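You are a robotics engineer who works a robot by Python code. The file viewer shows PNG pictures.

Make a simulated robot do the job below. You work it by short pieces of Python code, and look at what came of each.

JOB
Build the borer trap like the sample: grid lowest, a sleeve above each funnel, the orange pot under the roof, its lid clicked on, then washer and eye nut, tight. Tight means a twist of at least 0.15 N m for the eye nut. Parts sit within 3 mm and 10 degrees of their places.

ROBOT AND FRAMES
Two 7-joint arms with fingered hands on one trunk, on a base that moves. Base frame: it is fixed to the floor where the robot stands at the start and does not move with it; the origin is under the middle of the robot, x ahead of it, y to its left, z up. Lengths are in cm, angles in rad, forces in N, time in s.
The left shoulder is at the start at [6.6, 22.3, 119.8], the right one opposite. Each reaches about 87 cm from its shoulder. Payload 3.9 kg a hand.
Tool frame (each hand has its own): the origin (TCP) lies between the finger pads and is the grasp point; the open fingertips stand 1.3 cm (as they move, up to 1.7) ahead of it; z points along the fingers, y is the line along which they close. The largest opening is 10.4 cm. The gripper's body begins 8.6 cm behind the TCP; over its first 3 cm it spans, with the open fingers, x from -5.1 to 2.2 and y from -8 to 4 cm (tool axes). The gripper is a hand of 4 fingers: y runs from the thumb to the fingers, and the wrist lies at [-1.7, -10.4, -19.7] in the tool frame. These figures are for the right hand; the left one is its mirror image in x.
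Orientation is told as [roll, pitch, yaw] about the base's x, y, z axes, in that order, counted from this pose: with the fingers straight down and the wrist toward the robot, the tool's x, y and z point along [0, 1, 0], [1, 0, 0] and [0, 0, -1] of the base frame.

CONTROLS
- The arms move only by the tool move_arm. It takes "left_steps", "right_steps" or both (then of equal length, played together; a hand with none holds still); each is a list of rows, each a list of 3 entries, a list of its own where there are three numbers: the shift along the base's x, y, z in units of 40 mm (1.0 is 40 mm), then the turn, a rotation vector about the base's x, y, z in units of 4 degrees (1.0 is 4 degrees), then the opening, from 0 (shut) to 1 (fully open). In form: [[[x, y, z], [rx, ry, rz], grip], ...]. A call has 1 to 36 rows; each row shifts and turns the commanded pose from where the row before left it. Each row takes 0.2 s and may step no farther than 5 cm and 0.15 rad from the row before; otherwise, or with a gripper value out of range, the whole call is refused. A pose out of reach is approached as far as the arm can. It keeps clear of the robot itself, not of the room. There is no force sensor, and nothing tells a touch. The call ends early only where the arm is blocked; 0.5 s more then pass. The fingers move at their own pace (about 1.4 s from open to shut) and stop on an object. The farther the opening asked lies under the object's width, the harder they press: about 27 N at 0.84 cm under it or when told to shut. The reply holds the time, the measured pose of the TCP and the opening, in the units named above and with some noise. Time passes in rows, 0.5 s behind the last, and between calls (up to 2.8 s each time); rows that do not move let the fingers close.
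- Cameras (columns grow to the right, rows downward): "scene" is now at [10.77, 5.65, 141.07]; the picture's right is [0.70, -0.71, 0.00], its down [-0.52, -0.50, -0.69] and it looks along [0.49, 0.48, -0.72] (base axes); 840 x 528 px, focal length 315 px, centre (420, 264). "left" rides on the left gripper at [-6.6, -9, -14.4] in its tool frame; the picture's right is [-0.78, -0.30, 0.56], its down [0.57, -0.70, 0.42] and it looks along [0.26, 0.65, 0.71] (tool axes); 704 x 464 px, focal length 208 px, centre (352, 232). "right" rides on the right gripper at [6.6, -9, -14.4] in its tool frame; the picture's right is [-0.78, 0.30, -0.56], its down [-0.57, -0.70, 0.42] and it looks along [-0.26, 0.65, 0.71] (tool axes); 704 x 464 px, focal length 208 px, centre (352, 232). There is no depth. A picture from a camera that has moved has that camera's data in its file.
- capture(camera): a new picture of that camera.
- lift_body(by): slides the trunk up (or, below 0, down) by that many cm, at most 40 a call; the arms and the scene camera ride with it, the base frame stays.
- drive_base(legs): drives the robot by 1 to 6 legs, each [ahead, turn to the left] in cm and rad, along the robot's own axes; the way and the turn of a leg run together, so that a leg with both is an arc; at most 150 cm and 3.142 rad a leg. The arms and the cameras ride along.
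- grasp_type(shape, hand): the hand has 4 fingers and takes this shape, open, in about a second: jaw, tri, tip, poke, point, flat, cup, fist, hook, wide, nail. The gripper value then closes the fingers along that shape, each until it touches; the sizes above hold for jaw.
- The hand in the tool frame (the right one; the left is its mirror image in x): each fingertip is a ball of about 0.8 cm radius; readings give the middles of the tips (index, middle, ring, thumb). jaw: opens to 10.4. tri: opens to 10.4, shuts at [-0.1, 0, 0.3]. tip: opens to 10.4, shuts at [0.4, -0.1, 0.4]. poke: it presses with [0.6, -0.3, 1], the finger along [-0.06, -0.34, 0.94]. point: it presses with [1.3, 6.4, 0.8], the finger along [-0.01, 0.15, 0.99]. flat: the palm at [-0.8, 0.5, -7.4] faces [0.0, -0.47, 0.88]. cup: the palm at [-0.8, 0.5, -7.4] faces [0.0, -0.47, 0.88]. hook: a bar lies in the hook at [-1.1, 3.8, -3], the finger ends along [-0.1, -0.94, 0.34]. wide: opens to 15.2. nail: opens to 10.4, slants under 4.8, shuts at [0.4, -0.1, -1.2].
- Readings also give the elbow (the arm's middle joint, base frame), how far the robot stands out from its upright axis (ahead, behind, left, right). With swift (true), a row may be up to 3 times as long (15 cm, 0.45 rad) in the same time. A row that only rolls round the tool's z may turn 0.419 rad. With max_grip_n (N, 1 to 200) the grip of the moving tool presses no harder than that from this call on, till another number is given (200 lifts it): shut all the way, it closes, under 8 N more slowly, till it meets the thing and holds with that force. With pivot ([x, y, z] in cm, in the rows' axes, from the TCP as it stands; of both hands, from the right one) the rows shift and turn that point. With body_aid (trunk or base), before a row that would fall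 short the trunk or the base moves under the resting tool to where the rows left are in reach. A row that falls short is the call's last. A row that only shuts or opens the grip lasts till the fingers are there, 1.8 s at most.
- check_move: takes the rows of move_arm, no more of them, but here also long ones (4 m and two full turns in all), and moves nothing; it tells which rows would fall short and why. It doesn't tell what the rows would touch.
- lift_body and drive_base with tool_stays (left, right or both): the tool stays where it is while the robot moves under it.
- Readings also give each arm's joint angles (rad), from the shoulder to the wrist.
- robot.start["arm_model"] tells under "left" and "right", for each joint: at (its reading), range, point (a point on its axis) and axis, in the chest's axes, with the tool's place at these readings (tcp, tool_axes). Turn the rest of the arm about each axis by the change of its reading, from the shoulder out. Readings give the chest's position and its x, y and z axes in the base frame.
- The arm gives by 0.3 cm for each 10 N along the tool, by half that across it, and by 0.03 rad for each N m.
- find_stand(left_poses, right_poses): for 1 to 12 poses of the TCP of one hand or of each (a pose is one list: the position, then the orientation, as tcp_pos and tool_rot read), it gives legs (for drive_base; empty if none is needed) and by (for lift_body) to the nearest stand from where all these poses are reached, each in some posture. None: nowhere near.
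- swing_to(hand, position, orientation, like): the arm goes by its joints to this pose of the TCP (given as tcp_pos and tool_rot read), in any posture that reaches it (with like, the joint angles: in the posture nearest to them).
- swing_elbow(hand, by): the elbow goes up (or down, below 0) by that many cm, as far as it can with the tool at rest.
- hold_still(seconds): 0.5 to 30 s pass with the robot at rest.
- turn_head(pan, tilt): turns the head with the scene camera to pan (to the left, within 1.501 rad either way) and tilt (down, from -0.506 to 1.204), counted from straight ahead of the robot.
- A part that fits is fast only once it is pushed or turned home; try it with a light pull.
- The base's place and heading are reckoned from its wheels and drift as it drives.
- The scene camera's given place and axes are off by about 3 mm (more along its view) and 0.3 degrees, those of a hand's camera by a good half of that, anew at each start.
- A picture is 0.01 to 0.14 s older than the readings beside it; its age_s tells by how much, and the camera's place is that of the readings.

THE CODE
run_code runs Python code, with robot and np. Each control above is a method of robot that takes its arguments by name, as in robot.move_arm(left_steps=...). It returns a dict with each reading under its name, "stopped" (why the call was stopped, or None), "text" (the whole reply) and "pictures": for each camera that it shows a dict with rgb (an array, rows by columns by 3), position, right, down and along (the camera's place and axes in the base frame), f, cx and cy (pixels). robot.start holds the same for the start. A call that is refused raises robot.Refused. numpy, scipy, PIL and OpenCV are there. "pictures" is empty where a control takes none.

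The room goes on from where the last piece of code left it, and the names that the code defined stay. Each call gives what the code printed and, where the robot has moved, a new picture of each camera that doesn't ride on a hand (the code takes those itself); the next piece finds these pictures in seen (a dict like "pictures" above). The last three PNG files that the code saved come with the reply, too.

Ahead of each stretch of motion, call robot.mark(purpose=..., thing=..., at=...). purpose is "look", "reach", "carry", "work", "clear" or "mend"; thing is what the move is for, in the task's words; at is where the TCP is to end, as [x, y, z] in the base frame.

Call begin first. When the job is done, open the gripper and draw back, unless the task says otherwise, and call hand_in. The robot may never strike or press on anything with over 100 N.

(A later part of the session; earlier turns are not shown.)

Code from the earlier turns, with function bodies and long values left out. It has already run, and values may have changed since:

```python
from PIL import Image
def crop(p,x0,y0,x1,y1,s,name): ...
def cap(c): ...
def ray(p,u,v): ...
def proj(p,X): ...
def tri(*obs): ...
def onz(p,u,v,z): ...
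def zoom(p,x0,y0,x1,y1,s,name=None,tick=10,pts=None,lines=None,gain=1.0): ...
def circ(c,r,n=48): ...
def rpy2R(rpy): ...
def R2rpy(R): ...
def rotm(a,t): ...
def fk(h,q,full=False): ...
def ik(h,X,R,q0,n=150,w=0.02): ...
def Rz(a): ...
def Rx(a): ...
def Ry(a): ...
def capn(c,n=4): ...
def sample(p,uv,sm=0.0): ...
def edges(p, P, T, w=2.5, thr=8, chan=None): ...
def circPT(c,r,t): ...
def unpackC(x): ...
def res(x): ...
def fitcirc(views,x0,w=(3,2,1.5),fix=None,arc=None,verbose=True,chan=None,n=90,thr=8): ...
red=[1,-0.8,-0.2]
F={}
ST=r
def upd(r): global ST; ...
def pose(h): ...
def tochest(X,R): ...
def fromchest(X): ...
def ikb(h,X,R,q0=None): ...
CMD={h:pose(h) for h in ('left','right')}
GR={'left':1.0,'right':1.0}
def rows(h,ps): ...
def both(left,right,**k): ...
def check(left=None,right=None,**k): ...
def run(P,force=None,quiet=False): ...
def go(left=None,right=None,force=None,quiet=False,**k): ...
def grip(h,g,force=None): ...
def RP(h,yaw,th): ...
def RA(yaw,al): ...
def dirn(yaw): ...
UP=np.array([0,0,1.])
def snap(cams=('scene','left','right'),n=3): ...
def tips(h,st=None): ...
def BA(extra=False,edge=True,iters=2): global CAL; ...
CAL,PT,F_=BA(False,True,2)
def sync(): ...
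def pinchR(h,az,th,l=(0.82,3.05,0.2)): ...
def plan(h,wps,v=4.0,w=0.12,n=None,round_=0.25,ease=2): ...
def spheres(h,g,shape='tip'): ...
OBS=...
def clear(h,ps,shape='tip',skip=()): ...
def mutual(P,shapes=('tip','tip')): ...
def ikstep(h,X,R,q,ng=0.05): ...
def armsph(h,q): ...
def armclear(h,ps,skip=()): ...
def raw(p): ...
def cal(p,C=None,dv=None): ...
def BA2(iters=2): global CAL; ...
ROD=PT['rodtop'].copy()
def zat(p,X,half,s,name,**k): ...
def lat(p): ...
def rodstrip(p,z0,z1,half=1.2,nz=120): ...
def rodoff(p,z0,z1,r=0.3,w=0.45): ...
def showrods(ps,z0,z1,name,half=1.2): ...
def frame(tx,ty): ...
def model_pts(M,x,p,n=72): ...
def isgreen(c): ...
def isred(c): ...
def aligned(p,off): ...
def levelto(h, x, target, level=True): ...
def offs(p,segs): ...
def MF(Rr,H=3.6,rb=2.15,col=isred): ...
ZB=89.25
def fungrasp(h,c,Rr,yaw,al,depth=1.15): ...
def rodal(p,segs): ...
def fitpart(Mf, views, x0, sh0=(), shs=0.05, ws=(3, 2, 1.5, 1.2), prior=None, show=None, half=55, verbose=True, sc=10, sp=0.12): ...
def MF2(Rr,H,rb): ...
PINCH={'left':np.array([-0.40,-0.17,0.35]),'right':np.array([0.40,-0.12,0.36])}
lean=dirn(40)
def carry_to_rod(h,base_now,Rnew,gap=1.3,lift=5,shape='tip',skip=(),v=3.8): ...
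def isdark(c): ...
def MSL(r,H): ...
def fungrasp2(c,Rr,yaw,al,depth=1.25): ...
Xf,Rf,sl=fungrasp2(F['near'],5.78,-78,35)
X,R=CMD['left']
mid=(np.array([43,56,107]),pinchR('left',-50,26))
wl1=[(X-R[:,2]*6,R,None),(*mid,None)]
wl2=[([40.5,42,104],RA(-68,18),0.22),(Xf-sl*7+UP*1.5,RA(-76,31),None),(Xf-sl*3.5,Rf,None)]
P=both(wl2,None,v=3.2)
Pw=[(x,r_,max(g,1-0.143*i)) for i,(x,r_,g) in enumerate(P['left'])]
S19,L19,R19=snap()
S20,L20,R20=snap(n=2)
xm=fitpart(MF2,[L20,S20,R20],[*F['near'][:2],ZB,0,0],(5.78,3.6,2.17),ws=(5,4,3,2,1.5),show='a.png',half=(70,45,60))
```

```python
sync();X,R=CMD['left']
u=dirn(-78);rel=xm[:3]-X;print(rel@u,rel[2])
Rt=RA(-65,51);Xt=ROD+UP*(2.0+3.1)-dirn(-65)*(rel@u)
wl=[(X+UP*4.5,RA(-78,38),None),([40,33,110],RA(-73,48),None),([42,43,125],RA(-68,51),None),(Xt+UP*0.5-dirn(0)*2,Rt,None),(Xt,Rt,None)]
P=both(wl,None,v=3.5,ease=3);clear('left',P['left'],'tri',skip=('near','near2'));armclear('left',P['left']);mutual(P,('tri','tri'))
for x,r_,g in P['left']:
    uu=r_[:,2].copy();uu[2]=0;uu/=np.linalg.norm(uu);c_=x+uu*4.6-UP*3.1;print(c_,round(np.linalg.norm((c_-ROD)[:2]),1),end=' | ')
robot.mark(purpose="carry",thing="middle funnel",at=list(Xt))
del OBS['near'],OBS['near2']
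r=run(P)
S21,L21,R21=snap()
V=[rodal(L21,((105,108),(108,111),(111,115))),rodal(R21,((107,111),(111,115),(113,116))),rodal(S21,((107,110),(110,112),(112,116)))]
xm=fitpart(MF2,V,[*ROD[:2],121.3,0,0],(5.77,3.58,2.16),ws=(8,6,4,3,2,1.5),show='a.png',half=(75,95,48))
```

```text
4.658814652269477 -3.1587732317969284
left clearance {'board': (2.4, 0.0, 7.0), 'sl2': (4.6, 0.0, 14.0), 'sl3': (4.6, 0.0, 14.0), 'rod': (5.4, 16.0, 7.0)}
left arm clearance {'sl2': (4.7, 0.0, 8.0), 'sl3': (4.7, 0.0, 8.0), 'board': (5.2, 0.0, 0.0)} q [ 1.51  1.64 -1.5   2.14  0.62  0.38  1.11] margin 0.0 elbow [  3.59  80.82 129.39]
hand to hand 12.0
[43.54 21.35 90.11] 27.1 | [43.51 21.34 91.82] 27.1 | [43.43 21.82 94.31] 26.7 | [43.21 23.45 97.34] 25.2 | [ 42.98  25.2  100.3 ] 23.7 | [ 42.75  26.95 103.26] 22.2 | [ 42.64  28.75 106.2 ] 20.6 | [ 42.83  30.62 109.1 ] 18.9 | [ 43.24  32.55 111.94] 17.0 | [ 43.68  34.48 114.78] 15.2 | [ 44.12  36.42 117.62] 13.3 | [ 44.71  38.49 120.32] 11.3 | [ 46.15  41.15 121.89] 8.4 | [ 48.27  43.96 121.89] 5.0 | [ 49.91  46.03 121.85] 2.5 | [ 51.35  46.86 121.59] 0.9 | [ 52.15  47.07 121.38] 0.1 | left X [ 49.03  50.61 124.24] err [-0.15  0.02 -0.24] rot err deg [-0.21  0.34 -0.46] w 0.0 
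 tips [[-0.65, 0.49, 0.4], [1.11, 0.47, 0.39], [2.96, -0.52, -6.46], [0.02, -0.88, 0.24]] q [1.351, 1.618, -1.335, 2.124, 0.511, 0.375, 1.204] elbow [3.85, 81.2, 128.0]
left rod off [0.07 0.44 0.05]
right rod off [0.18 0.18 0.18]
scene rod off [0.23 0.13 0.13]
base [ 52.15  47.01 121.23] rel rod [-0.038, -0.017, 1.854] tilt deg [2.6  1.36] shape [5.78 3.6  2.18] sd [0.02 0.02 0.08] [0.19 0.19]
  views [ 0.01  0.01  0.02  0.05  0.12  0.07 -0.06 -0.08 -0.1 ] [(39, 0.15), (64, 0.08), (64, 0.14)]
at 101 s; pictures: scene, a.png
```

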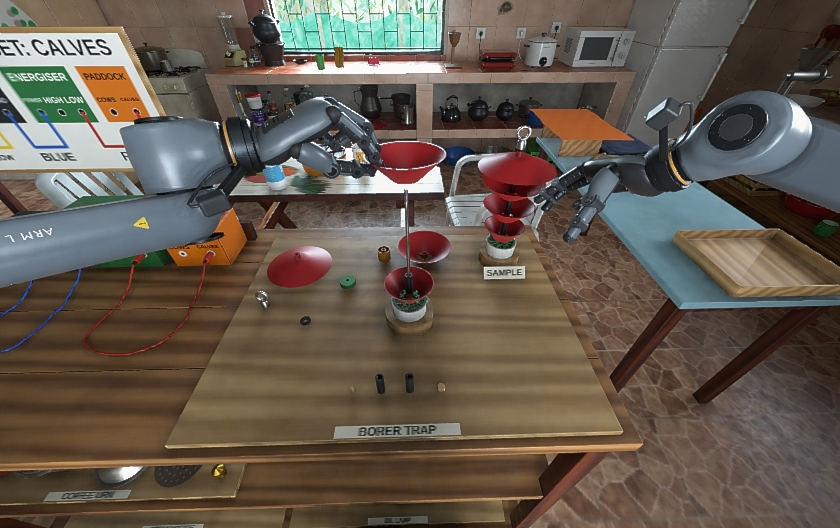

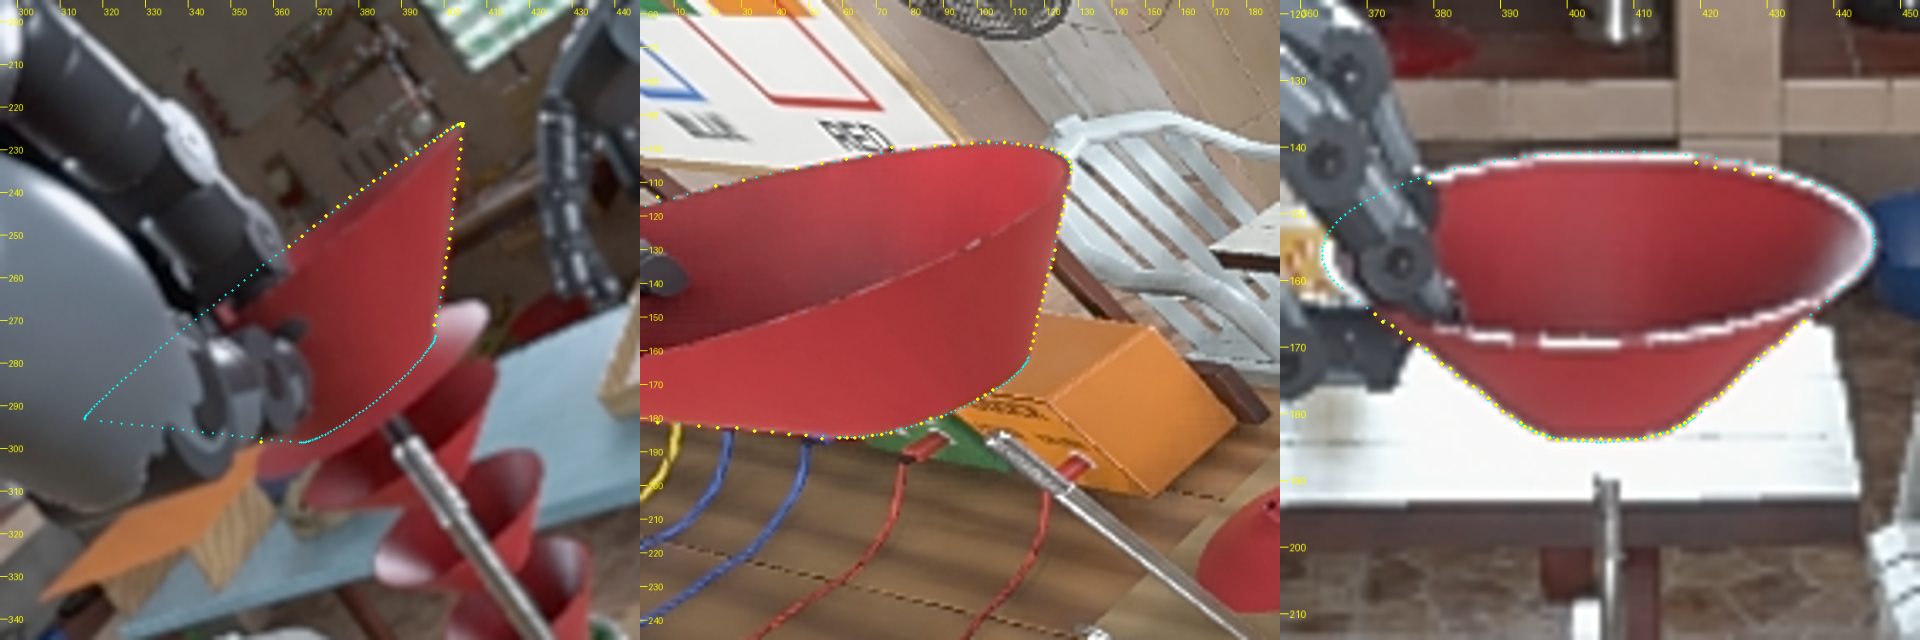

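```python
def settle(h,k=0.6):
    # after a long move the arm stands a little off its aim, and part of that goes with the next move
    X,R=pose(h);e=X-CMD[h][0];CMD[h]=(X,R);return e*k
e=settle('left');Xt,Rt=levelto('left',xm,ROD+UP*0.4)
r=go(left=[(Xt+e,Rt,None)],v=0.8,w=0.06,ease=1)
S21,L21,R21=snap()
V=[rodal(L21,((105,108),(112,115),(113,116.5))),rodal(R21,((107,111),(111,115),(113,116))),rodal(S21,((107,110),(110,112),(112,116)))]
xm=fitpart(MF2,V,[*ROD[:2],119.8,0,0],(5.78,3.6,2.17),ws=(4,3,2,1.5),show='a.png',half=(75,95,48))
```

```text
left X [ 48.87  50.46 122.73] err [ 0.03 -0.11  0.15] rot err deg [ 0.15 -0.14  0.12] w 0.0 
 tips [[-0.65, 0.49, 0.4], [1.13, 0.44, 0.31], [2.99, -0.36, -6.44], [0.02, -0.88, 0.24]] q [1.258, 1.62, -1.276, 2.159, 0.567, 0.36, 1.059] elbow [3.78, 81.68, 127.15]
left rod off [-0.08 -0.13 -0.14]
right rod off [0.19 0.2  0.2 ]
scene rod off [0.22 0.12 0.13]
base [ 52.12  47.14 119.68] rel rod [-0.072, 0.106, 0.298] tilt deg [-0.36 -0.32] shape [5.78 3.58 2.17] sd [0.02 0.03 0.08] [0.19 0.19]
  views [-0.02  0.01  0.01  0.02  0.13  0.08  0.   -0.1  -0.18] [(42, 0.24), (69, 0.15), (64, 0.28)]
at 102 s; pictures: scene, a.png
```

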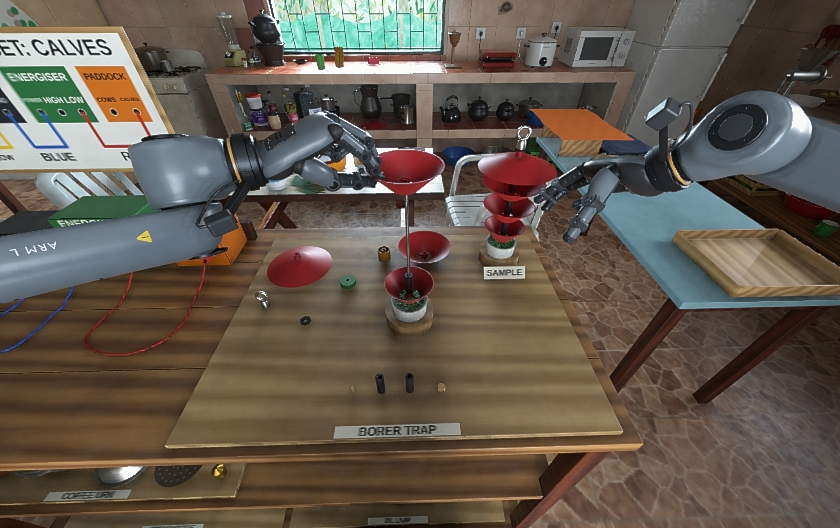

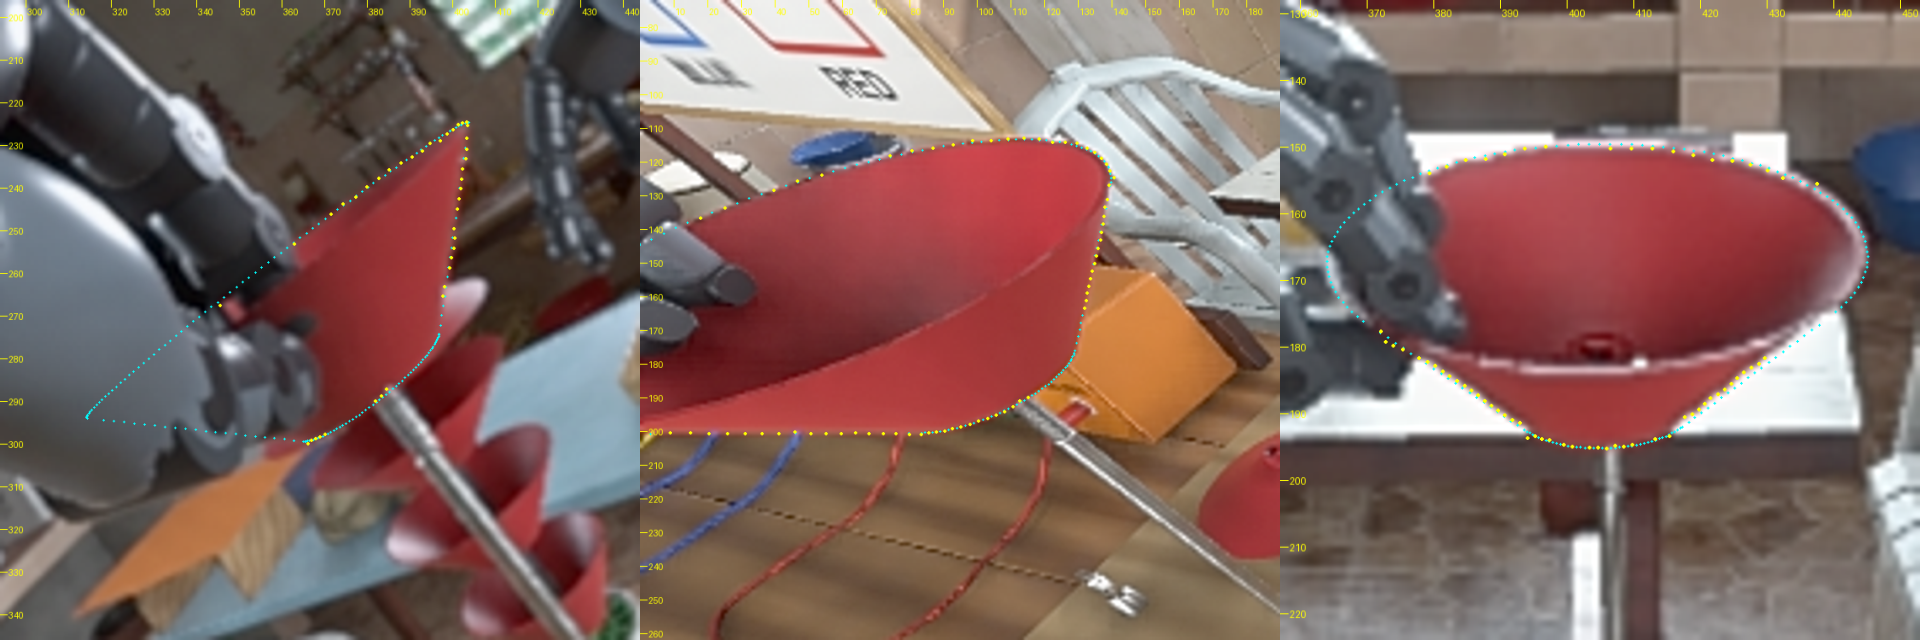

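```python
sync();X,R=CMD['left']
d=np.array([0.07,-0.11,0])
r=run({'left':[(X+d+UP*z,R,0.0) for z in (0.0,-0.2,-0.5,-0.9,-1.4,-2.0)]})
S21,L21,R21=snap()
V=[rodal(L21,((105,108),(110,113),(113,116))),rodal(R21,((107,111),(111,115),(113,116))),rodal(S21,((107,110),(110,112),(112,115)))]
xm=fitpart(MF2,V,[*ROD[:2],117.7,0,0],(5.78,3.6,2.17),ws=(4,3,2,1.5),show='a.png',half=(75,95,48))
```

```text
left X [ 49.05  50.49 120.76] err [0.11 0.14 0.03] rot err deg [0.07 0.1  0.18] w 0.0 
 tips [[-0.65, 0.49, 0.4], [1.13, 0.44, 0.31], [2.99, -0.36, -6.44], [0.02, -0.88, 0.24]] q [1.19, 1.6, -1.246, 2.169, 0.602, 0.351, 0.981] elbow [3.72, 81.71, 126.17]
left rod off [0.04 0.01 0.  ]
right rod off [0.21 0.21 0.2 ]
scene rod off [0.22 0.12 0.13]
base [ 52.21  47.01 117.67] rel rod [0.018, -0.018, -1.712] tilt deg [-0.21 -0.36] shape [5.77 3.59 2.17] sd [0.02 0.03 0.08] [0.19 0.19]
  views [-0.05  0.02  0.04  0.04  0.08  0.05  0.01 -0.06 -0.12] [(38, 0.22), (60, 0.19), (55, 0.2)]
at 104 s; pictures: scene, a.png
```

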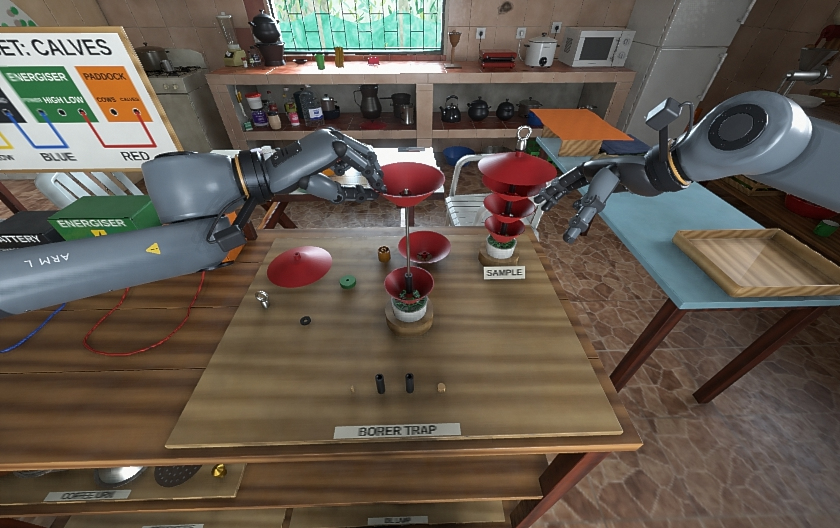

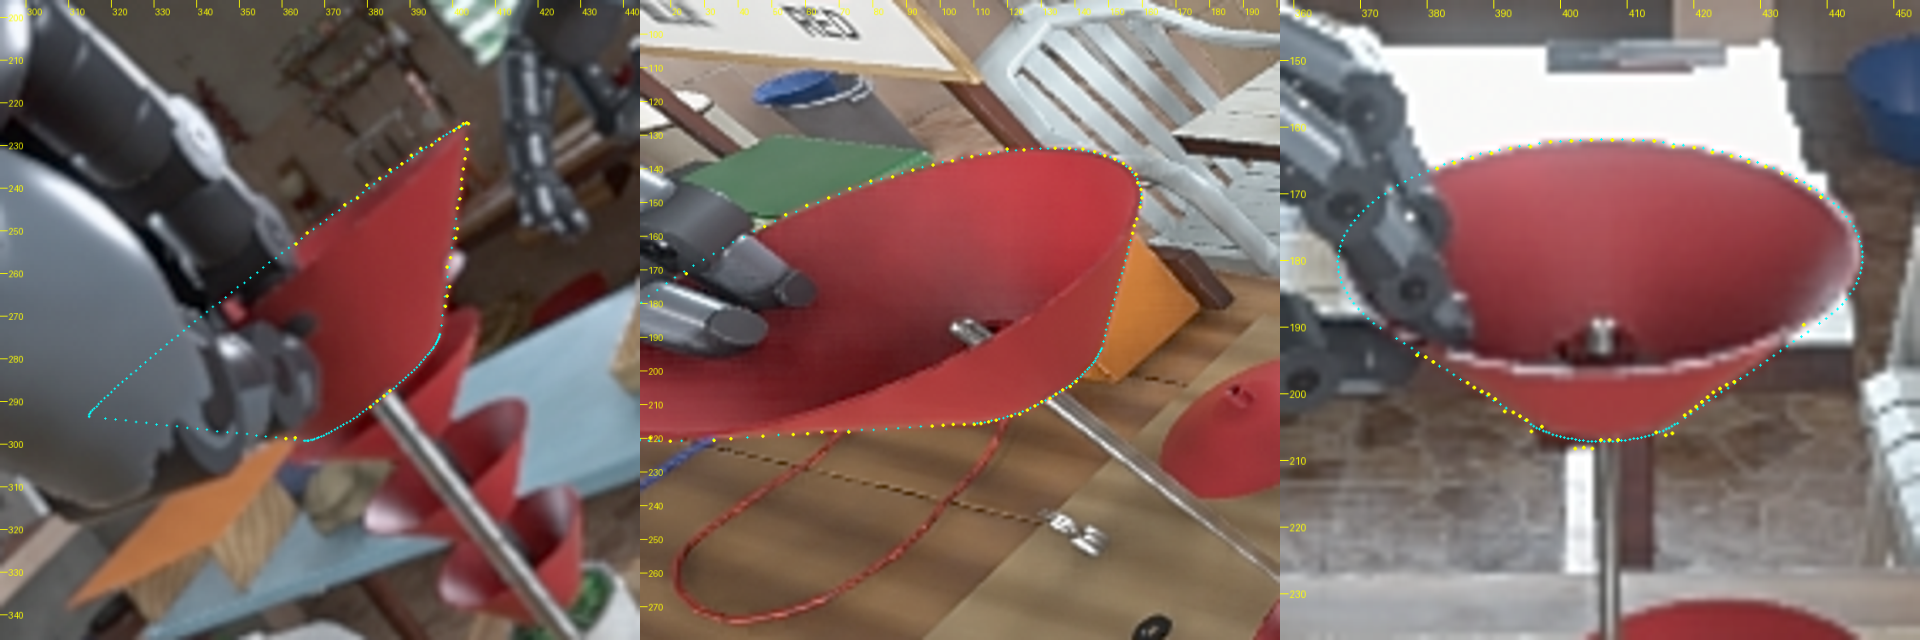

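```python
sync();X,R=CMD['left']
X1=X-UP*(117.67-101.78)
P=both([(X1,R,None)],None,v=1.9,ease=3);armclear('left',P['left']);clear('left',P['left'],'tri')
q=ST['left_joint angles']
for x,r_,g in P['left']: q=ikstep('left',x,r_,q);print(q)
robot.mark(purpose="carry",thing="middle funnel",at=list(X1))
r=run(P)
S22,L22,R22=snap(n=2)
xm=fitpart(MF2,[L22,R22,S22],[*ROD[:2],101.8,0,0],(5.78,3.6,2.17),ws=(4,3,2,1.5),show='a.png',half=(75,65,42))
```

```text
left arm clearance {} q [ 0.78  1.4  -1.17  2.1   0.68  0.39  0.54] margin 0.34 elbow [  5.03  81.83 117.91]
left clearance {'rod': (2.7, 2.0, 19.0), 'f1': (3.5, 11.0, 7.0)}
[ 1.18  1.6  -1.24  2.17  0.6   0.35  0.97]
[ 1.15  1.59 -1.23  2.17  0.62  0.35  0.94]
[ 1.1   1.58 -1.21  2.18  0.64  0.35  0.89]
[ 1.05  1.56 -1.2   2.18  0.66  0.35  0.83]
[ 1.    1.54 -1.18  2.18  0.67  0.35  0.77]
[ 0.95  1.52 -1.17  2.17  0.68  0.35  0.72]
[ 0.91  1.49 -1.17  2.16  0.69  0.36  0.67]
[ 0.87  1.47 -1.16  2.15  0.69  0.36  0.63]
[ 0.83  1.44 -1.17  2.13  0.69  0.37  0.59]
[ 0.81  1.42 -1.17  2.12  0.68  0.38  0.56]
[ 0.79  1.41 -1.17  2.11  0.68  0.38  0.55]
[ 0.78  1.4  -1.17  2.1   0.68  0.39  0.54]
left X [ 48.99  50.34 104.8 ] err [-0.06 -0.15 -0.07] rot err deg [-0.25 -0.05 -0.31] w 0.0 
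 tips [[-0.65, 0.49, 0.4], [1.14, 0.5, 0.41], [2.99, -0.36, -6.44], [0.02, -0.88, 0.24]] q [0.778, 1.4, -1.168, 2.105, 0.675, 0.386, 0.538] elbow [5.28, 81.58, 117.46]
base [ 52.3   46.75 101.86] rel rod [0.105, -0.28, -17.523] tilt deg [0.14 0.03] shape [5.76 3.56 2.18] sd [0.02 0.04 0.09] [0.31 0.39]
  views [-0.1   0.09  0.08  0.03 -0.02 -0.02  0.07  0.01 -0.08] [(59, 0.21), (37, 0.12), (22, 0.32)]
at 107 s; pictures: scene, a.png
```

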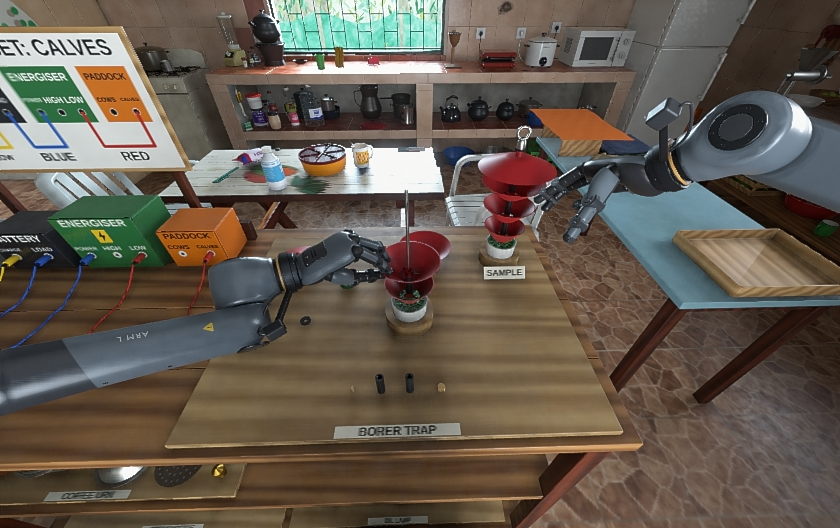

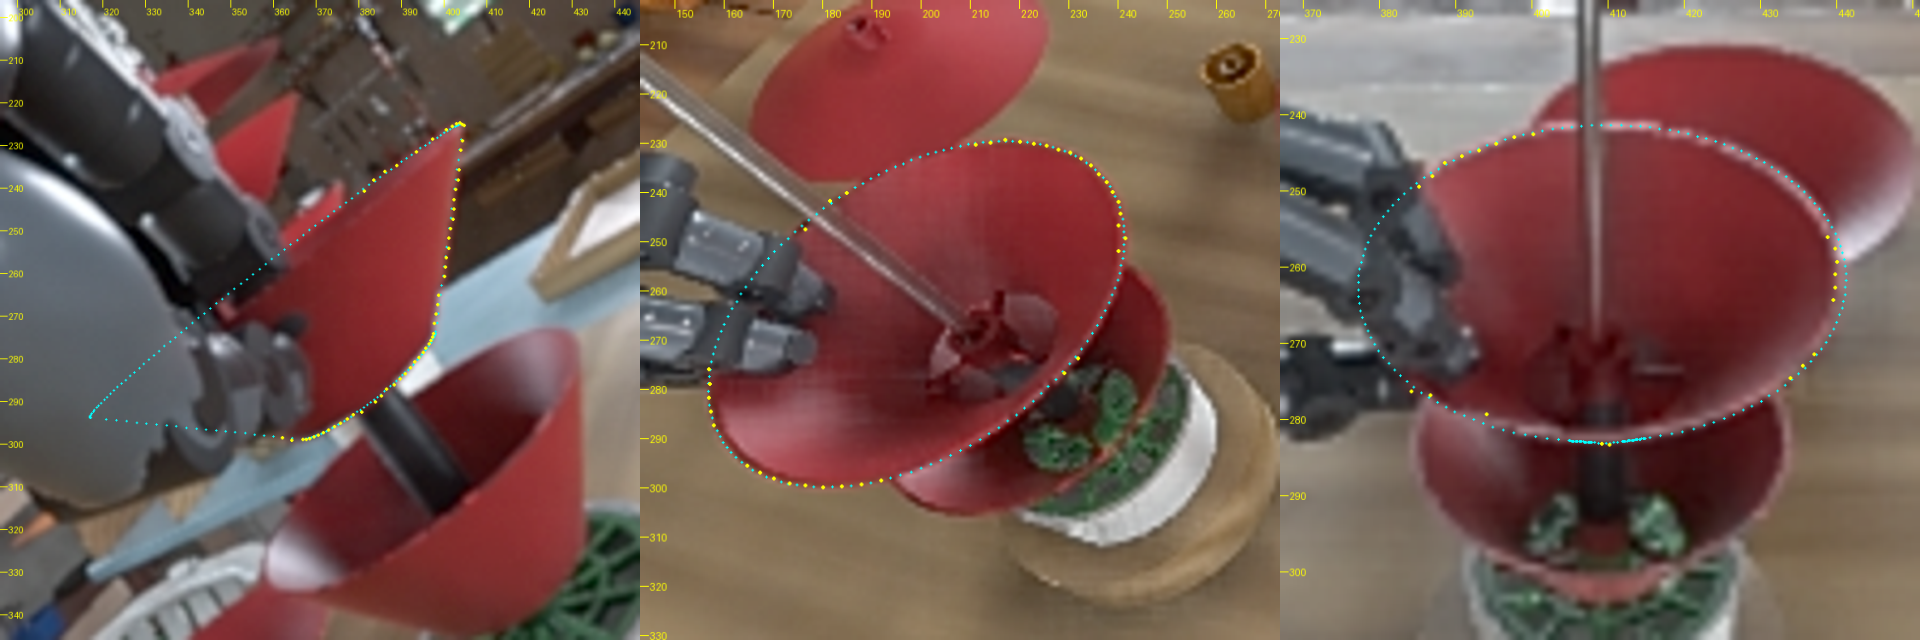

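```python
robot.mark(purpose="clear",thing="middle funnel",at=[40,55,106])
sync();grip('left',0.17)
sync();X,R=CMD['left']
OBS['f2']=(ROD[0],ROD[1],5.8,103.5,105.3)
c=PT['sl2'];Rs=pinchR('left',-50,36);Xs_=np.array([c[0],c[1],c[2]-0.8])-Rs@PINCH['left']
def simq(h,ps):
    q=ST[h+'_joint angles']
    for x,r_,g in ps: q=ikstep(h,x,r_,q);print(q,x)
wl1=[(X-R[:,2]*4.5,R,None),([41,53,106.5],RA(-58,20),None),([38.5,51,102],pinchR('left',-52,22),None)]
P=both(wl1+[(Xs_+UP*3.2+lean*1.2,Rs,None)],None,v=3.5);simq('left',P['left']);clear('left',P['left'],'tri');armclear('left',P['left'])
```

```text
left X [ 49.    50.35 104.84] err [0.01 0.01 0.04] rot err deg [0.13 0.01 0.26] w 1.8 
 tips [[-0.75, 1.58, 0.41], [1.18, 1.73, 0.39], [3.02, -0.7, -5.48], [-0.01, -1.81, 0.29]] q [0.78, 1.401, -1.169, 2.107, 0.675, 0.384, 0.539] elbow [4.83, 81.68, 117.72]
[ 0.78  1.44 -1.16  2.12  0.67  0.4   0.56] [ 48.4   51.02 105.55]
[ 0.78  1.52 -1.16  2.16  0.67  0.44  0.59] [ 47.19  52.35 106.97]
[ 0.84  1.63 -1.19  2.23  0.62  0.36  0.71] [ 45.55  52.96 107.41]
[ 0.95  1.69 -1.29  2.28  0.48  0.28  0.9 ] [ 44.37  52.98 107.18]
[ 1.17  1.73 -1.5   2.29  0.21  0.24  1.21] [ 43.2   52.99 106.94]
[ 1.47  1.75 -1.77  2.26 -0.19  0.25  1.66] [ 42.04  52.98 106.69]
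[ 1.7   1.74 -1.95  2.22 -0.53  0.3   2.09] [ 41.04  52.83 106.17]
[ 1.81  1.71 -2.04  2.2  -0.69  0.34  2.36] [ 40.39  52.51 105.39]
[ 1.87  1.67 -2.09  2.18 -0.77  0.37  2.56] [ 39.91  52.13 104.54]
[ 1.91  1.63 -2.13  2.16 -0.81  0.4   2.72] [ 39.44  51.75 103.69]
[ 1.94  1.59 -2.17  2.14 -0.83  0.44  2.86] [ 38.95  51.36 102.81]
[ 1.92  1.55 -2.19  2.12 -0.81  0.45  2.93] [ 38.34  50.78 101.45]
[ 1.8   1.52 -2.16  2.12 -0.7   0.41  2.85] [37.42 49.67 98.78]
[ 1.68  1.5  -2.12  2.12 -0.61  0.38  2.77] [36.78 48.87 96.85]
[ 1.62  1.49 -2.1   2.11 -0.56  0.37  2.73] [36.46 48.48 95.89]
left clearance {'f2': (-0.3, 0.0, 7.0), 'sl2': (1.8, 14.0, 19.0), 'rod': (3.0, 0.0, 19.0), 'sl3': (3.7, 14.0, 0.0), 'f1': (3.8, 0.0, 7.0), 'board': (4.7, 14.0, 19.0)}
left arm clearance {} q [ 1.62  1.49 -2.1   2.11 -0.56  0.37  2.73] margin 0.07 elbow [  7.62  80.44 128.74]
at 108 s; pictures: scene
```

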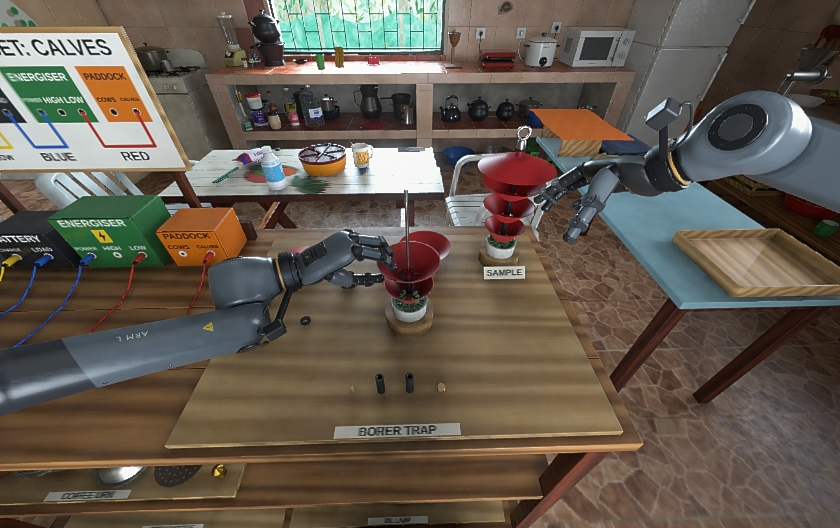

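```python
def fkb(h,q):
    x,r_=fk(h,q);C=np.array(ST['chest axes']).T;return C@x+ST['chest position'],C@r_
def jpath(h,q0,q1,g,n):
    return [(*fkb(h,q0+(q1-q0)*t),g) for t in np.linspace(0,1,n+1)[1:]]
qs=np.array(ST['left_joint angles']);X,R=CMD['left']
Xa=X-R[:,2]*5.5;qa=ikstep('left',Xa,R,ikstep('left',X-R[:,2]*3,R,qs))
mid=(np.array([38,51.5,101.5]),pinchR('left',-47,32))
qb=np.array([0.55,1.5,-0.7,2.36,1.7,-0.72,0.45])
for i in range(3): qb=ikstep('left',*mid,qb)
print(qa,qb)
wl=[(Xa,R,None)]+jpath('left',qa,qb,None,4)[:-1]+[(*mid,None)]
P=both(wl,None,v=3.2,w=0.11);simq('left',P['left']);clear('left',P['left'],'tri');armclear('left',P['left']);clear('left',[(*mid,1.0)],'tri');check(wl,v=3.2,w=0.11)
```

```text
[ 0.78  1.59 -1.15  2.18  0.67  0.48  0.63] [ 0.64  1.51 -0.64  2.39  1.72 -0.81  0.6 ]
[ 0.78  1.44 -1.16  2.12  0.67  0.4   0.55] [ 48.45  50.95 105.49]
[ 0.78  1.51 -1.16  2.15  0.67  0.43  0.59] [ 47.36  52.16 106.78]
[ 0.77  1.59 -1.13  2.19  0.7   0.42  0.64] [ 46.6   53.78 108.09]
[ 0.76  1.59 -1.1   2.21  0.78  0.32  0.65] [ 47.49  54.3  107.81]
[ 0.74  1.58 -1.04  2.23  0.86  0.2   0.66] [ 48.34  54.77 107.49]
[ 0.74  1.57 -1.01  2.25  0.91  0.09  0.7 ] [ 48.55  54.98 106.88]
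[ 0.79  1.58 -1.04  2.26  0.95  0.01  0.76] [ 48.35  55.02 106.11]
[ 0.88  1.6  -1.12  2.28  1.   -0.06  0.8 ] [ 48.01  55.   105.33]
[ 1.05  1.63 -1.28  2.32  1.16 -0.12  0.76] [ 46.98  54.65 104.51]
[ 1.18  1.64 -1.37  2.34  1.35 -0.21  0.69] [ 45.7   54.17 103.68]
[ 1.23  1.65 -1.38  2.36  1.51 -0.3   0.64] [ 44.25  53.64 102.93]
[ 1.26  1.65 -1.37  2.38  1.66 -0.4   0.57] [ 42.26  52.96 102.4 ]
[ 1.28  1.66 -1.36  2.4   1.78 -0.5   0.54] [ 40.13  52.23 101.95]
[ 1.29  1.65 -1.35  2.4   1.84 -0.56  0.54] [ 38.71  51.74 101.65]
[ 1.3   1.65 -1.35  2.41  1.86 -0.6   0.54] [ 38.   51.5 101.5]
left clearance {'f2': (-0.4, 0.0, 7.0), 'rod': (2.9, 0.0, 19.0), 'f1': (3.7, 0.0, 7.0)}
left arm clearance {} q [ 1.3   1.65 -1.35  2.41  1.86 -0.6   0.54] margin 0.11 elbow [  2.75  81.4  127.62]
left clearance {'f2': (0.2, 0.0, 2.0), 'f1': (2.7, 0.0, 20.0), 'rod': (5.7, 0.0, 2.0)}
rows [15]
every row is in reach
left fingertips at the last pose, as now bent (base frame): [[39.3, 50.3, 101.5], [39.8, 51.8, 100.5], [39.2, 56.9, 104.8], [36.3, 52.0, 101.4]]
at 108 s; pictures: scene
```

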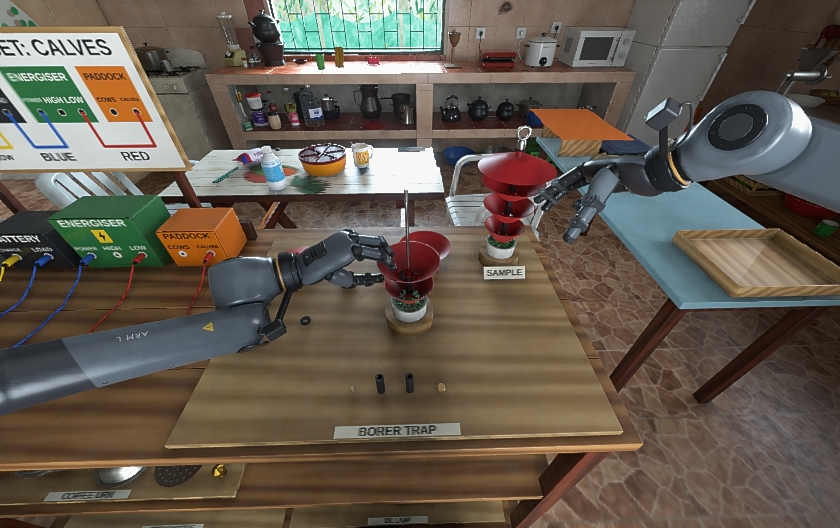

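```python
def rowclear(h,ps,shape,key):
    o=[]
    x,y,r,z0,z1=OBS[key]
    for X,R,g in ps:
        S=spheres(h,g,shape);C=X+S[:,:3]@R.T;dr=np.hypot(C[:,0]-x,C[:,1]-y)-r;dz=np.maximum(C[:,2]-z1,z0-C[:,2])
        o.append((np.where((dr>0)&(dz>0),np.hypot(dr,dz),np.maximum(dr,dz))-S[:,3]).min())
    print(key,np.round(o,1))
mid=(np.array([36.5,54,101.5]),pinchR('left',-49,32))
for i in range(3): qb=ikstep('left',*mid,qb)
Xa=X-R[:,2]*6-dirn(0)*0.5;qa=ikstep('left',Xa,R,ikstep('left',X-R[:,2]*3,R,qs))
jp=jpath('left',qa,qb,None,4)[:-1]
jp=[(x+np.array([-2.2,0.8,0.6])*k,r_,g) for (x,r_,g),k in zip(jp,(0.9,1.2,0.8))]
wl=[(Xa,R,None)]+jp+[(*mid,None)]
P=both(wl,None,v=3.2,w=0.11);simq('left',P['left']);rowclear('left',P['left'],'tri','f2');armclear('left',P['left']);clear('left',[(*mid,1.0)],'tri')
```

```text
[ 0.77  1.43 -1.16  2.12  0.68  0.4   0.55] [ 48.41  50.89 105.44]
[ 0.77  1.51 -1.15  2.16  0.68  0.43  0.58] [ 47.24  51.97 106.64]
[ 0.75  1.62 -1.13  2.21  0.69  0.46  0.62] [ 45.63  53.78 108.33]
[ 0.73  1.67 -1.08  2.25  0.78  0.39  0.62] [ 45.74  55.12 108.4 ]
[ 0.7   1.7  -1.03  2.28  0.89  0.3   0.61] [ 46.05  56.28 108.25]
[ 0.68  1.72 -0.98  2.31  0.99  0.21  0.6 ] [ 46.14  57.24 107.92]
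[ 0.7   1.75 -0.99  2.33  1.01  0.13  0.67] [ 45.76  57.77 107.19]
[ 0.8   1.77 -1.1   2.34  0.97  0.08  0.79] [ 45.31  58.23 106.41]
[ 1.21  1.8  -1.56  2.34  0.79  0.07  1.03] [ 44.64  58.37 105.56]
[ 1.73  1.78 -2.15  2.29  0.41  0.12  1.45] [ 43.62  57.99 104.65]
[ 2.02  1.73 -2.46  2.24  0.14  0.17  1.79] [ 42.56  57.53 103.74]
[ 2.12  1.69 -2.57  2.19 -0.09  0.24  2.1 ] [ 41.29  56.89 102.96]
[ 2.14  1.67 -2.57  2.15 -0.29  0.33  2.35] [ 39.72  55.95 102.44]
[ 2.15  1.64 -2.57  2.14 -0.39  0.42  2.5 ] [ 38.11  54.98 101.97]
[ 2.15  1.62 -2.56  2.13 -0.43  0.47  2.58] [ 37.04  54.33 101.66]
[ 2.14  1.61 -2.54  2.13 -0.45  0.5   2.62] [ 36.5  54.  101.5]
f2 [-0.4  1.2  3.8  4.2  4.5  4.7  4.8  5.   5.2  5.3  5.5  5.6  5.8  6.   6.3  6.5]
left arm clearance {} q [ 2.14  1.61 -2.54  2.13 -0.45  0.5   2.62] margin 0.0 elbow [  2.95  79.47 133.61]
left clearance {'f2': (2.7, 0.0, 2.0), 'f1': (5.0, 0.0, 1.0)}
at 108 s; pictures: none, as the robot has not moved
```

```python
Xa=X-R[:,2]*8.5-dirn(0)*1.5
P=both([(X-R[:,2]*4,R,None),(Xa,R,None)],None,v=3.0);rowclear('left',P['left'],'tri','f2')
run(P)
qa=np.array(ST['left_joint angles'])
mid=(np.array([36.0,52.5,101.0]),pinchR('left',-50,34))
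qb=np.array([0.55,1.5,-0.7,2.36,1.7,-0.72,0.45])
for i in range(3): qb=ikstep('left',*mid,qb)
jp=jpath('left',qa,qb,0.17,10);rowclear('left',jp,'tri','f2');clear('left',jp,'tri');clear('left',[(*mid,1.0)],'tri');print(qb,np.array([p[0] for p in jp]))
```

```text
f2 [-0.6  0.6  2.6  4.6  6.   6.7]
left X [ 42.95  55.01 110.2 ] err [-0.14  0.11  0.08] rot err deg [0. 0. 0.] w 1.78 
 tips [[-0.75, 1.58, 0.41], [1.18, 1.73, 0.39], [2.92, -0.74, -5.3], [-0.01, -1.81, 0.29]] q [0.73, 1.754, -1.112, 2.278, 0.703, 0.548, 0.635] elbow [-2.09, 81.87, 125.43]
f2 [6.  5.2 4.5 3.8 3.4 3.4 3.5 3.9 4.7 6.2]
left clearance {'f2': (3.4, 4.0, 0.0), 'f1': (5.8, 6.0, 0.0)}
left clearance {'f2': (2.4, 0.0, 2.0), 'f1': (4.4, 0.0, 20.0)}
[ 0.58  1.58 -0.59  2.39  1.89 -0.79  0.44] [[ 44.78  55.83 109.72]
 [ 46.06  56.62 108.98]
 [ 46.76  57.17 107.95]
 [ 46.87  57.42 106.7 ]
 [ 46.39  57.32 105.35]
 [ 45.34  56.86 104.02]
 [ 43.73  56.08 102.81]
 [ 41.6   55.03 101.84]
 [ 39.    53.8  101.22]
 [ 36.    52.5  101.  ]]
at 110 s; pictures: scene
```

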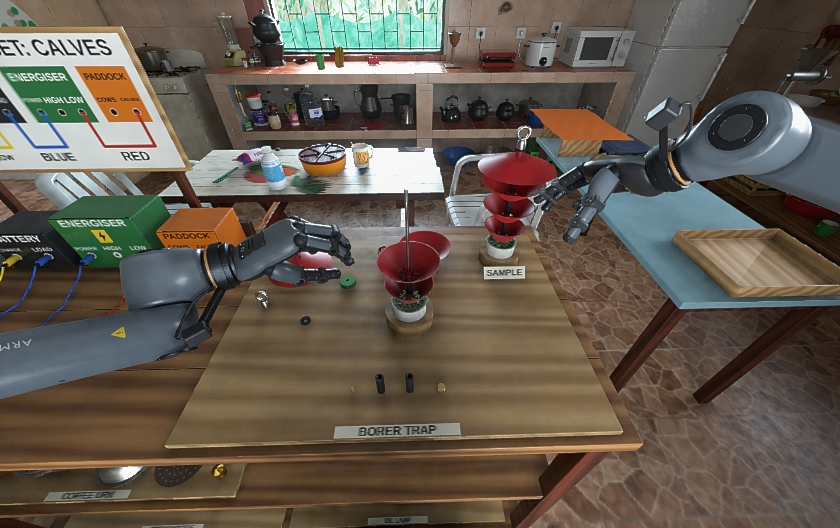

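```python
robot.mark(purpose="reach",thing="second sleeve",at=list(Xs_))
r=upd(robot.swing_to(hand="left",position=[float(t) for t in mid[0]],orientation=[float(t) for t in R2rpy(mid[1])],like=[float(t) for t in qb]))
print(r['stopped'],r['left_tcp_pos'],r['left_joint angles'],r['clock'])
upd(robot.grasp_type(shape="tip",hand="left"));GR['left']=1.0
sync()
P=both([(Xs_+UP*3.2+lean*1.2,Rs,0.24)],None,n=7);clear('left',[(x,r_,max(g,1-0.143*i)) for i,(x,r_,g) in enumerate(P['left'])]+[(Xs_,Rs,0.24)]);armclear('left',P['left']+[(Xs_,Rs,0.24)])
r=run(P)
S23,L23,R23=snap()
zat(L23,c,60,9,'a.png',gain=1.5,pts=[c]+list(tips('left')[[0,3]]))
zat(S23,c,45,11,'b.png',gain=1.5,pts=[c]+list(tips('left')[[0,3]]))
xm=fitpart(MF2,[L23,R23,S23],[*ROD[:2],101.7,0,0],(5.78,3.6,2.17),ws=(4,3,2,1.5),show='c.png',half=(95,65,42))
```

```text
None [35.91, 52.44, 101.04] [0.588, 1.592, -0.586, 2.396, 1.897, -0.792, 0.45] 111.7
left clearance {'sl2': (0.4, 7.0, 7.0), 'sl3': (1.9, 7.0, 0.0), 'f2': (2.2, 0.0, 2.0), 'board': (2.6, 7.0, 0.0), 'f1': (4.4, 0.0, 1.0)}
left arm clearance {} q [ 0.54  1.36 -0.83  2.39  1.47 -0.72  0.62] margin 0.11 elbow [  2.89  81.78 114.57]
left X [36.58 48.41 95.93] err [ 0.12 -0.07  0.04] rot err deg [-0.17  0.18 -0.39] w 2.39 
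 tips [[-0.78, 1.8, 0.42], [1.1, -0.49, -4.62], [2.99, -0.74, -5.3], [0.02, -2.09, 0.37]] q [0.59, 1.401, -0.757, 2.386, 1.614, -0.761, 0.579] elbow [2.95, 81.97, 116.56]
base [ 52.29  46.82 101.63] rel rod [0.103, -0.211, -17.745] tilt deg [0.47 0.  ] shape [5.76 3.62 2.18] sd [0.02 0.01 0.09] [0.19 0.16]
  views [ 0.04  0.12  0.04 -0.05 -0.01  0.06  0.02 -0.07 -0.12] [(52, 0.18), (51, 0.2), (29, 0.4)]
at 115 s; pictures: scene, a.png, b.png, c.png
```

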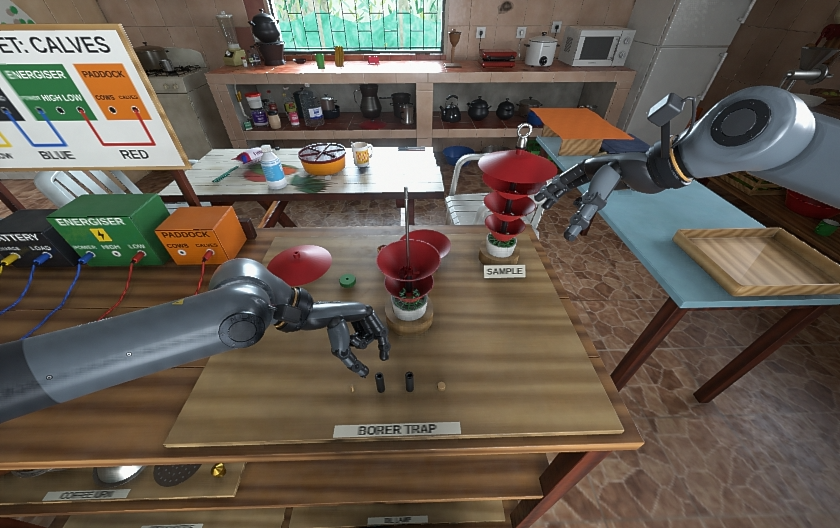

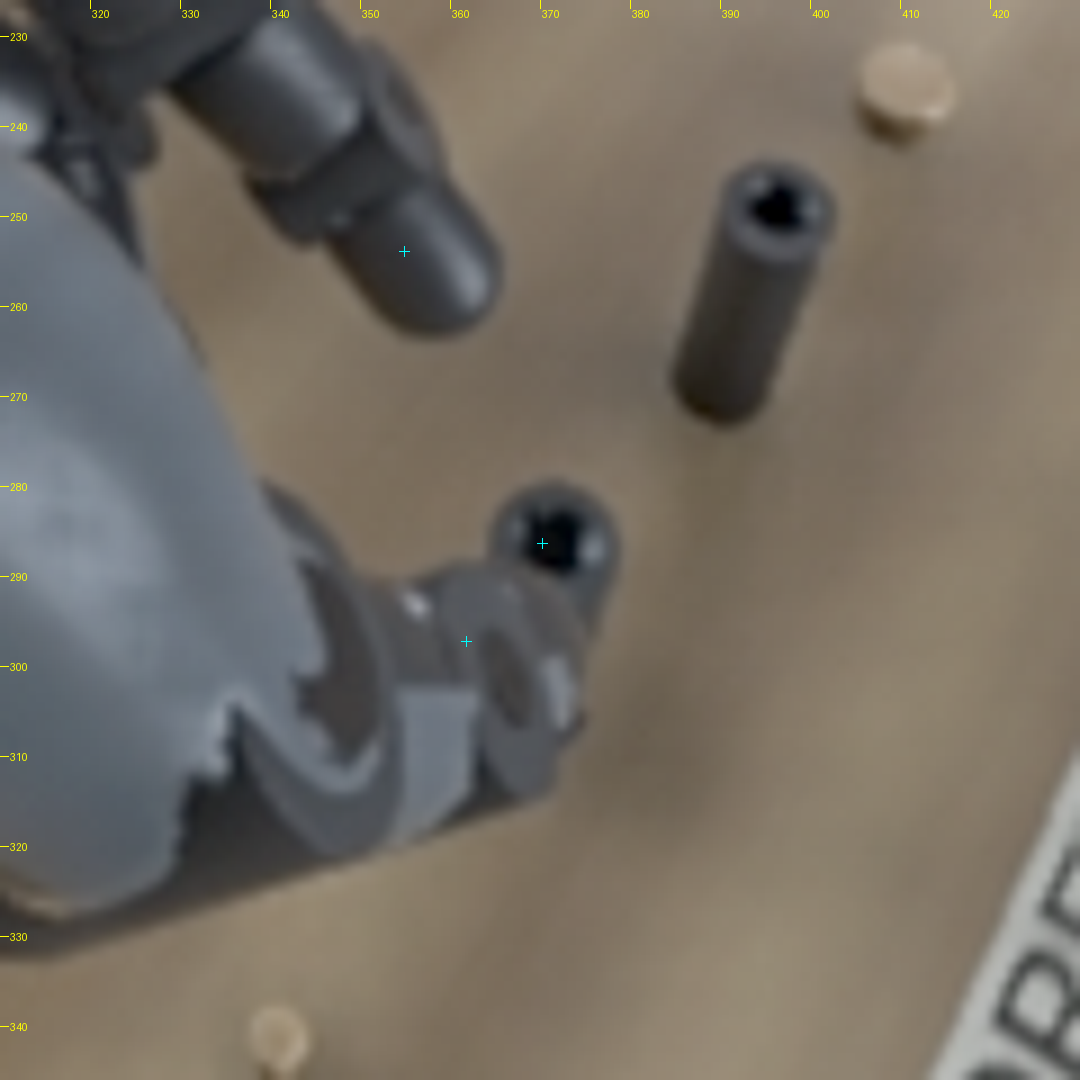

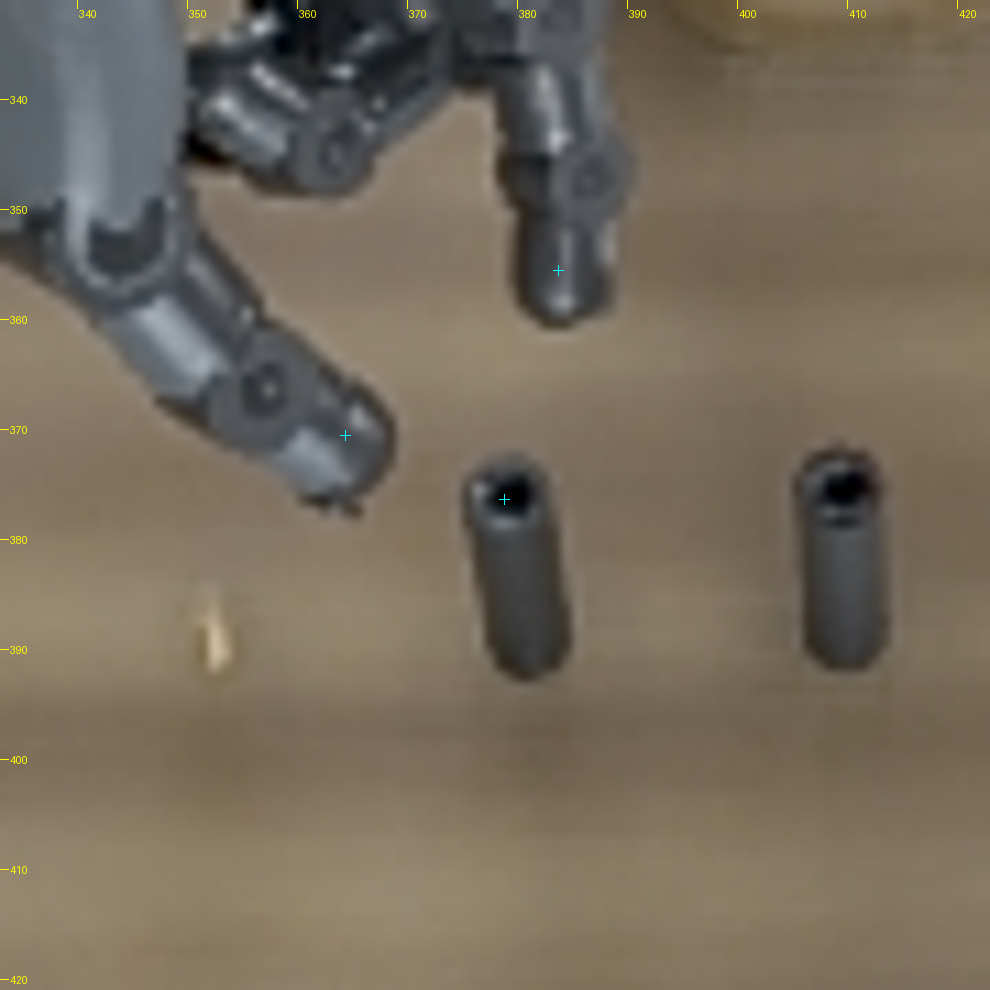

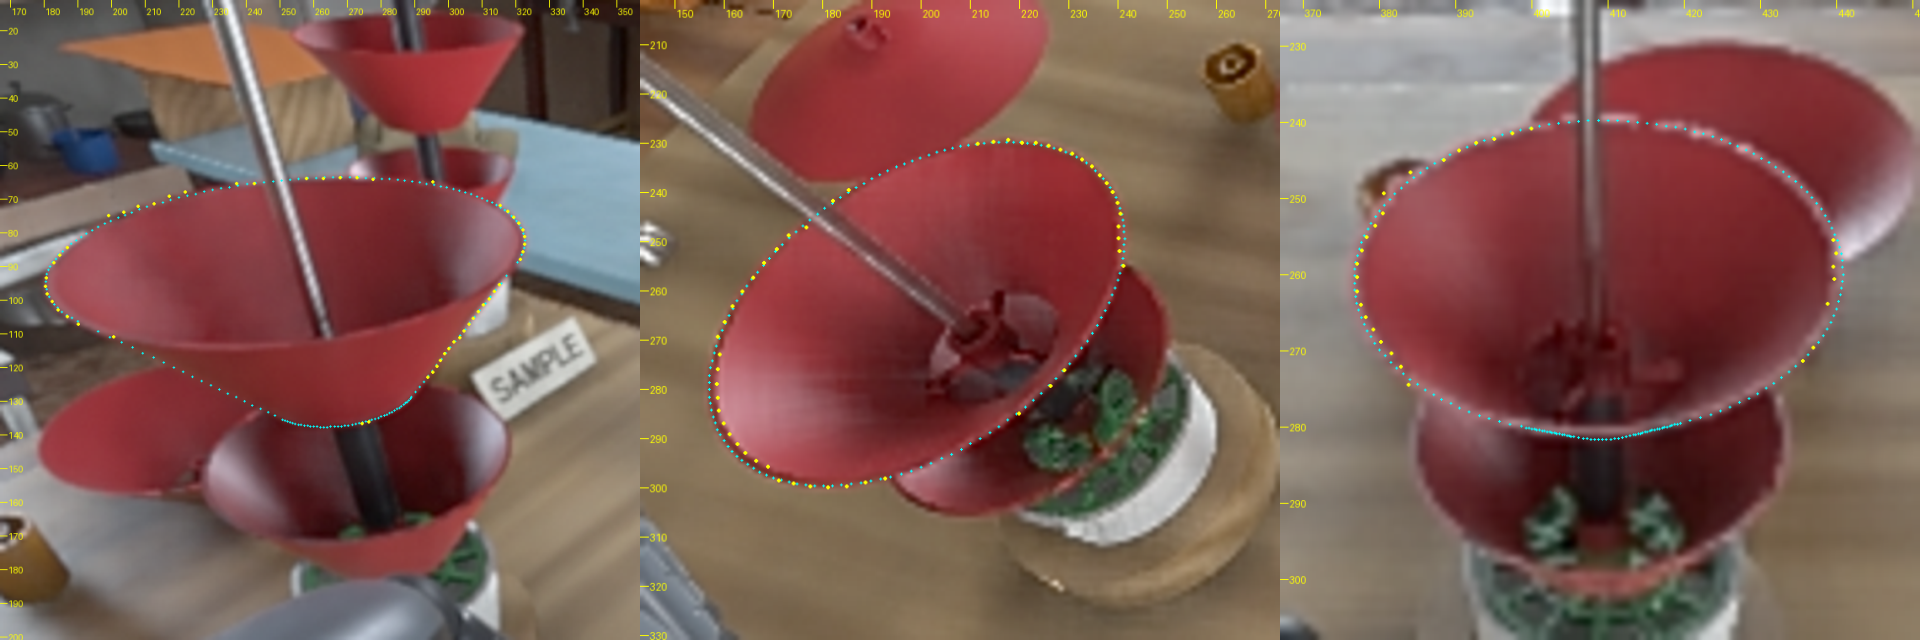

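```python
sync();X,R=CMD['left']
Xs_=X+np.array([-0.68,-1.12,-3.3])-lean*0.08
go(left=[(Xs_+UP*1.5+lean*0.2,Rs,None),(Xs_,Rs,None)],v=1.3,quiet=True)
L24a,=snap(('left',),1)
grip('left',0.0,force=10)
L24,=snap(('left',),1)
Image.fromarray(np.hstack([np.array(zoom(p,325,235,395,305,10,gain=1.5)) for p in (L24a,L24)])).save('a.png')
```

```text
left X [35.69 47.25 92.7 ] err [-0.16  0.03  0.07] rot err deg [-0.02 -0.55  0.08] w 0.76 
 tips [[-0.78, 1.0, 0.41], [1.06, -0.39, -5.22], [3.01, -0.72, -6.06], [-0.03, -1.42, 0.32]] q [0.536, 1.36, -0.834, 2.396, 1.447, -0.707, 0.628] elbow [3.1, 81.84, 114.66]
at 118 s; pictures: scene, a.png
```

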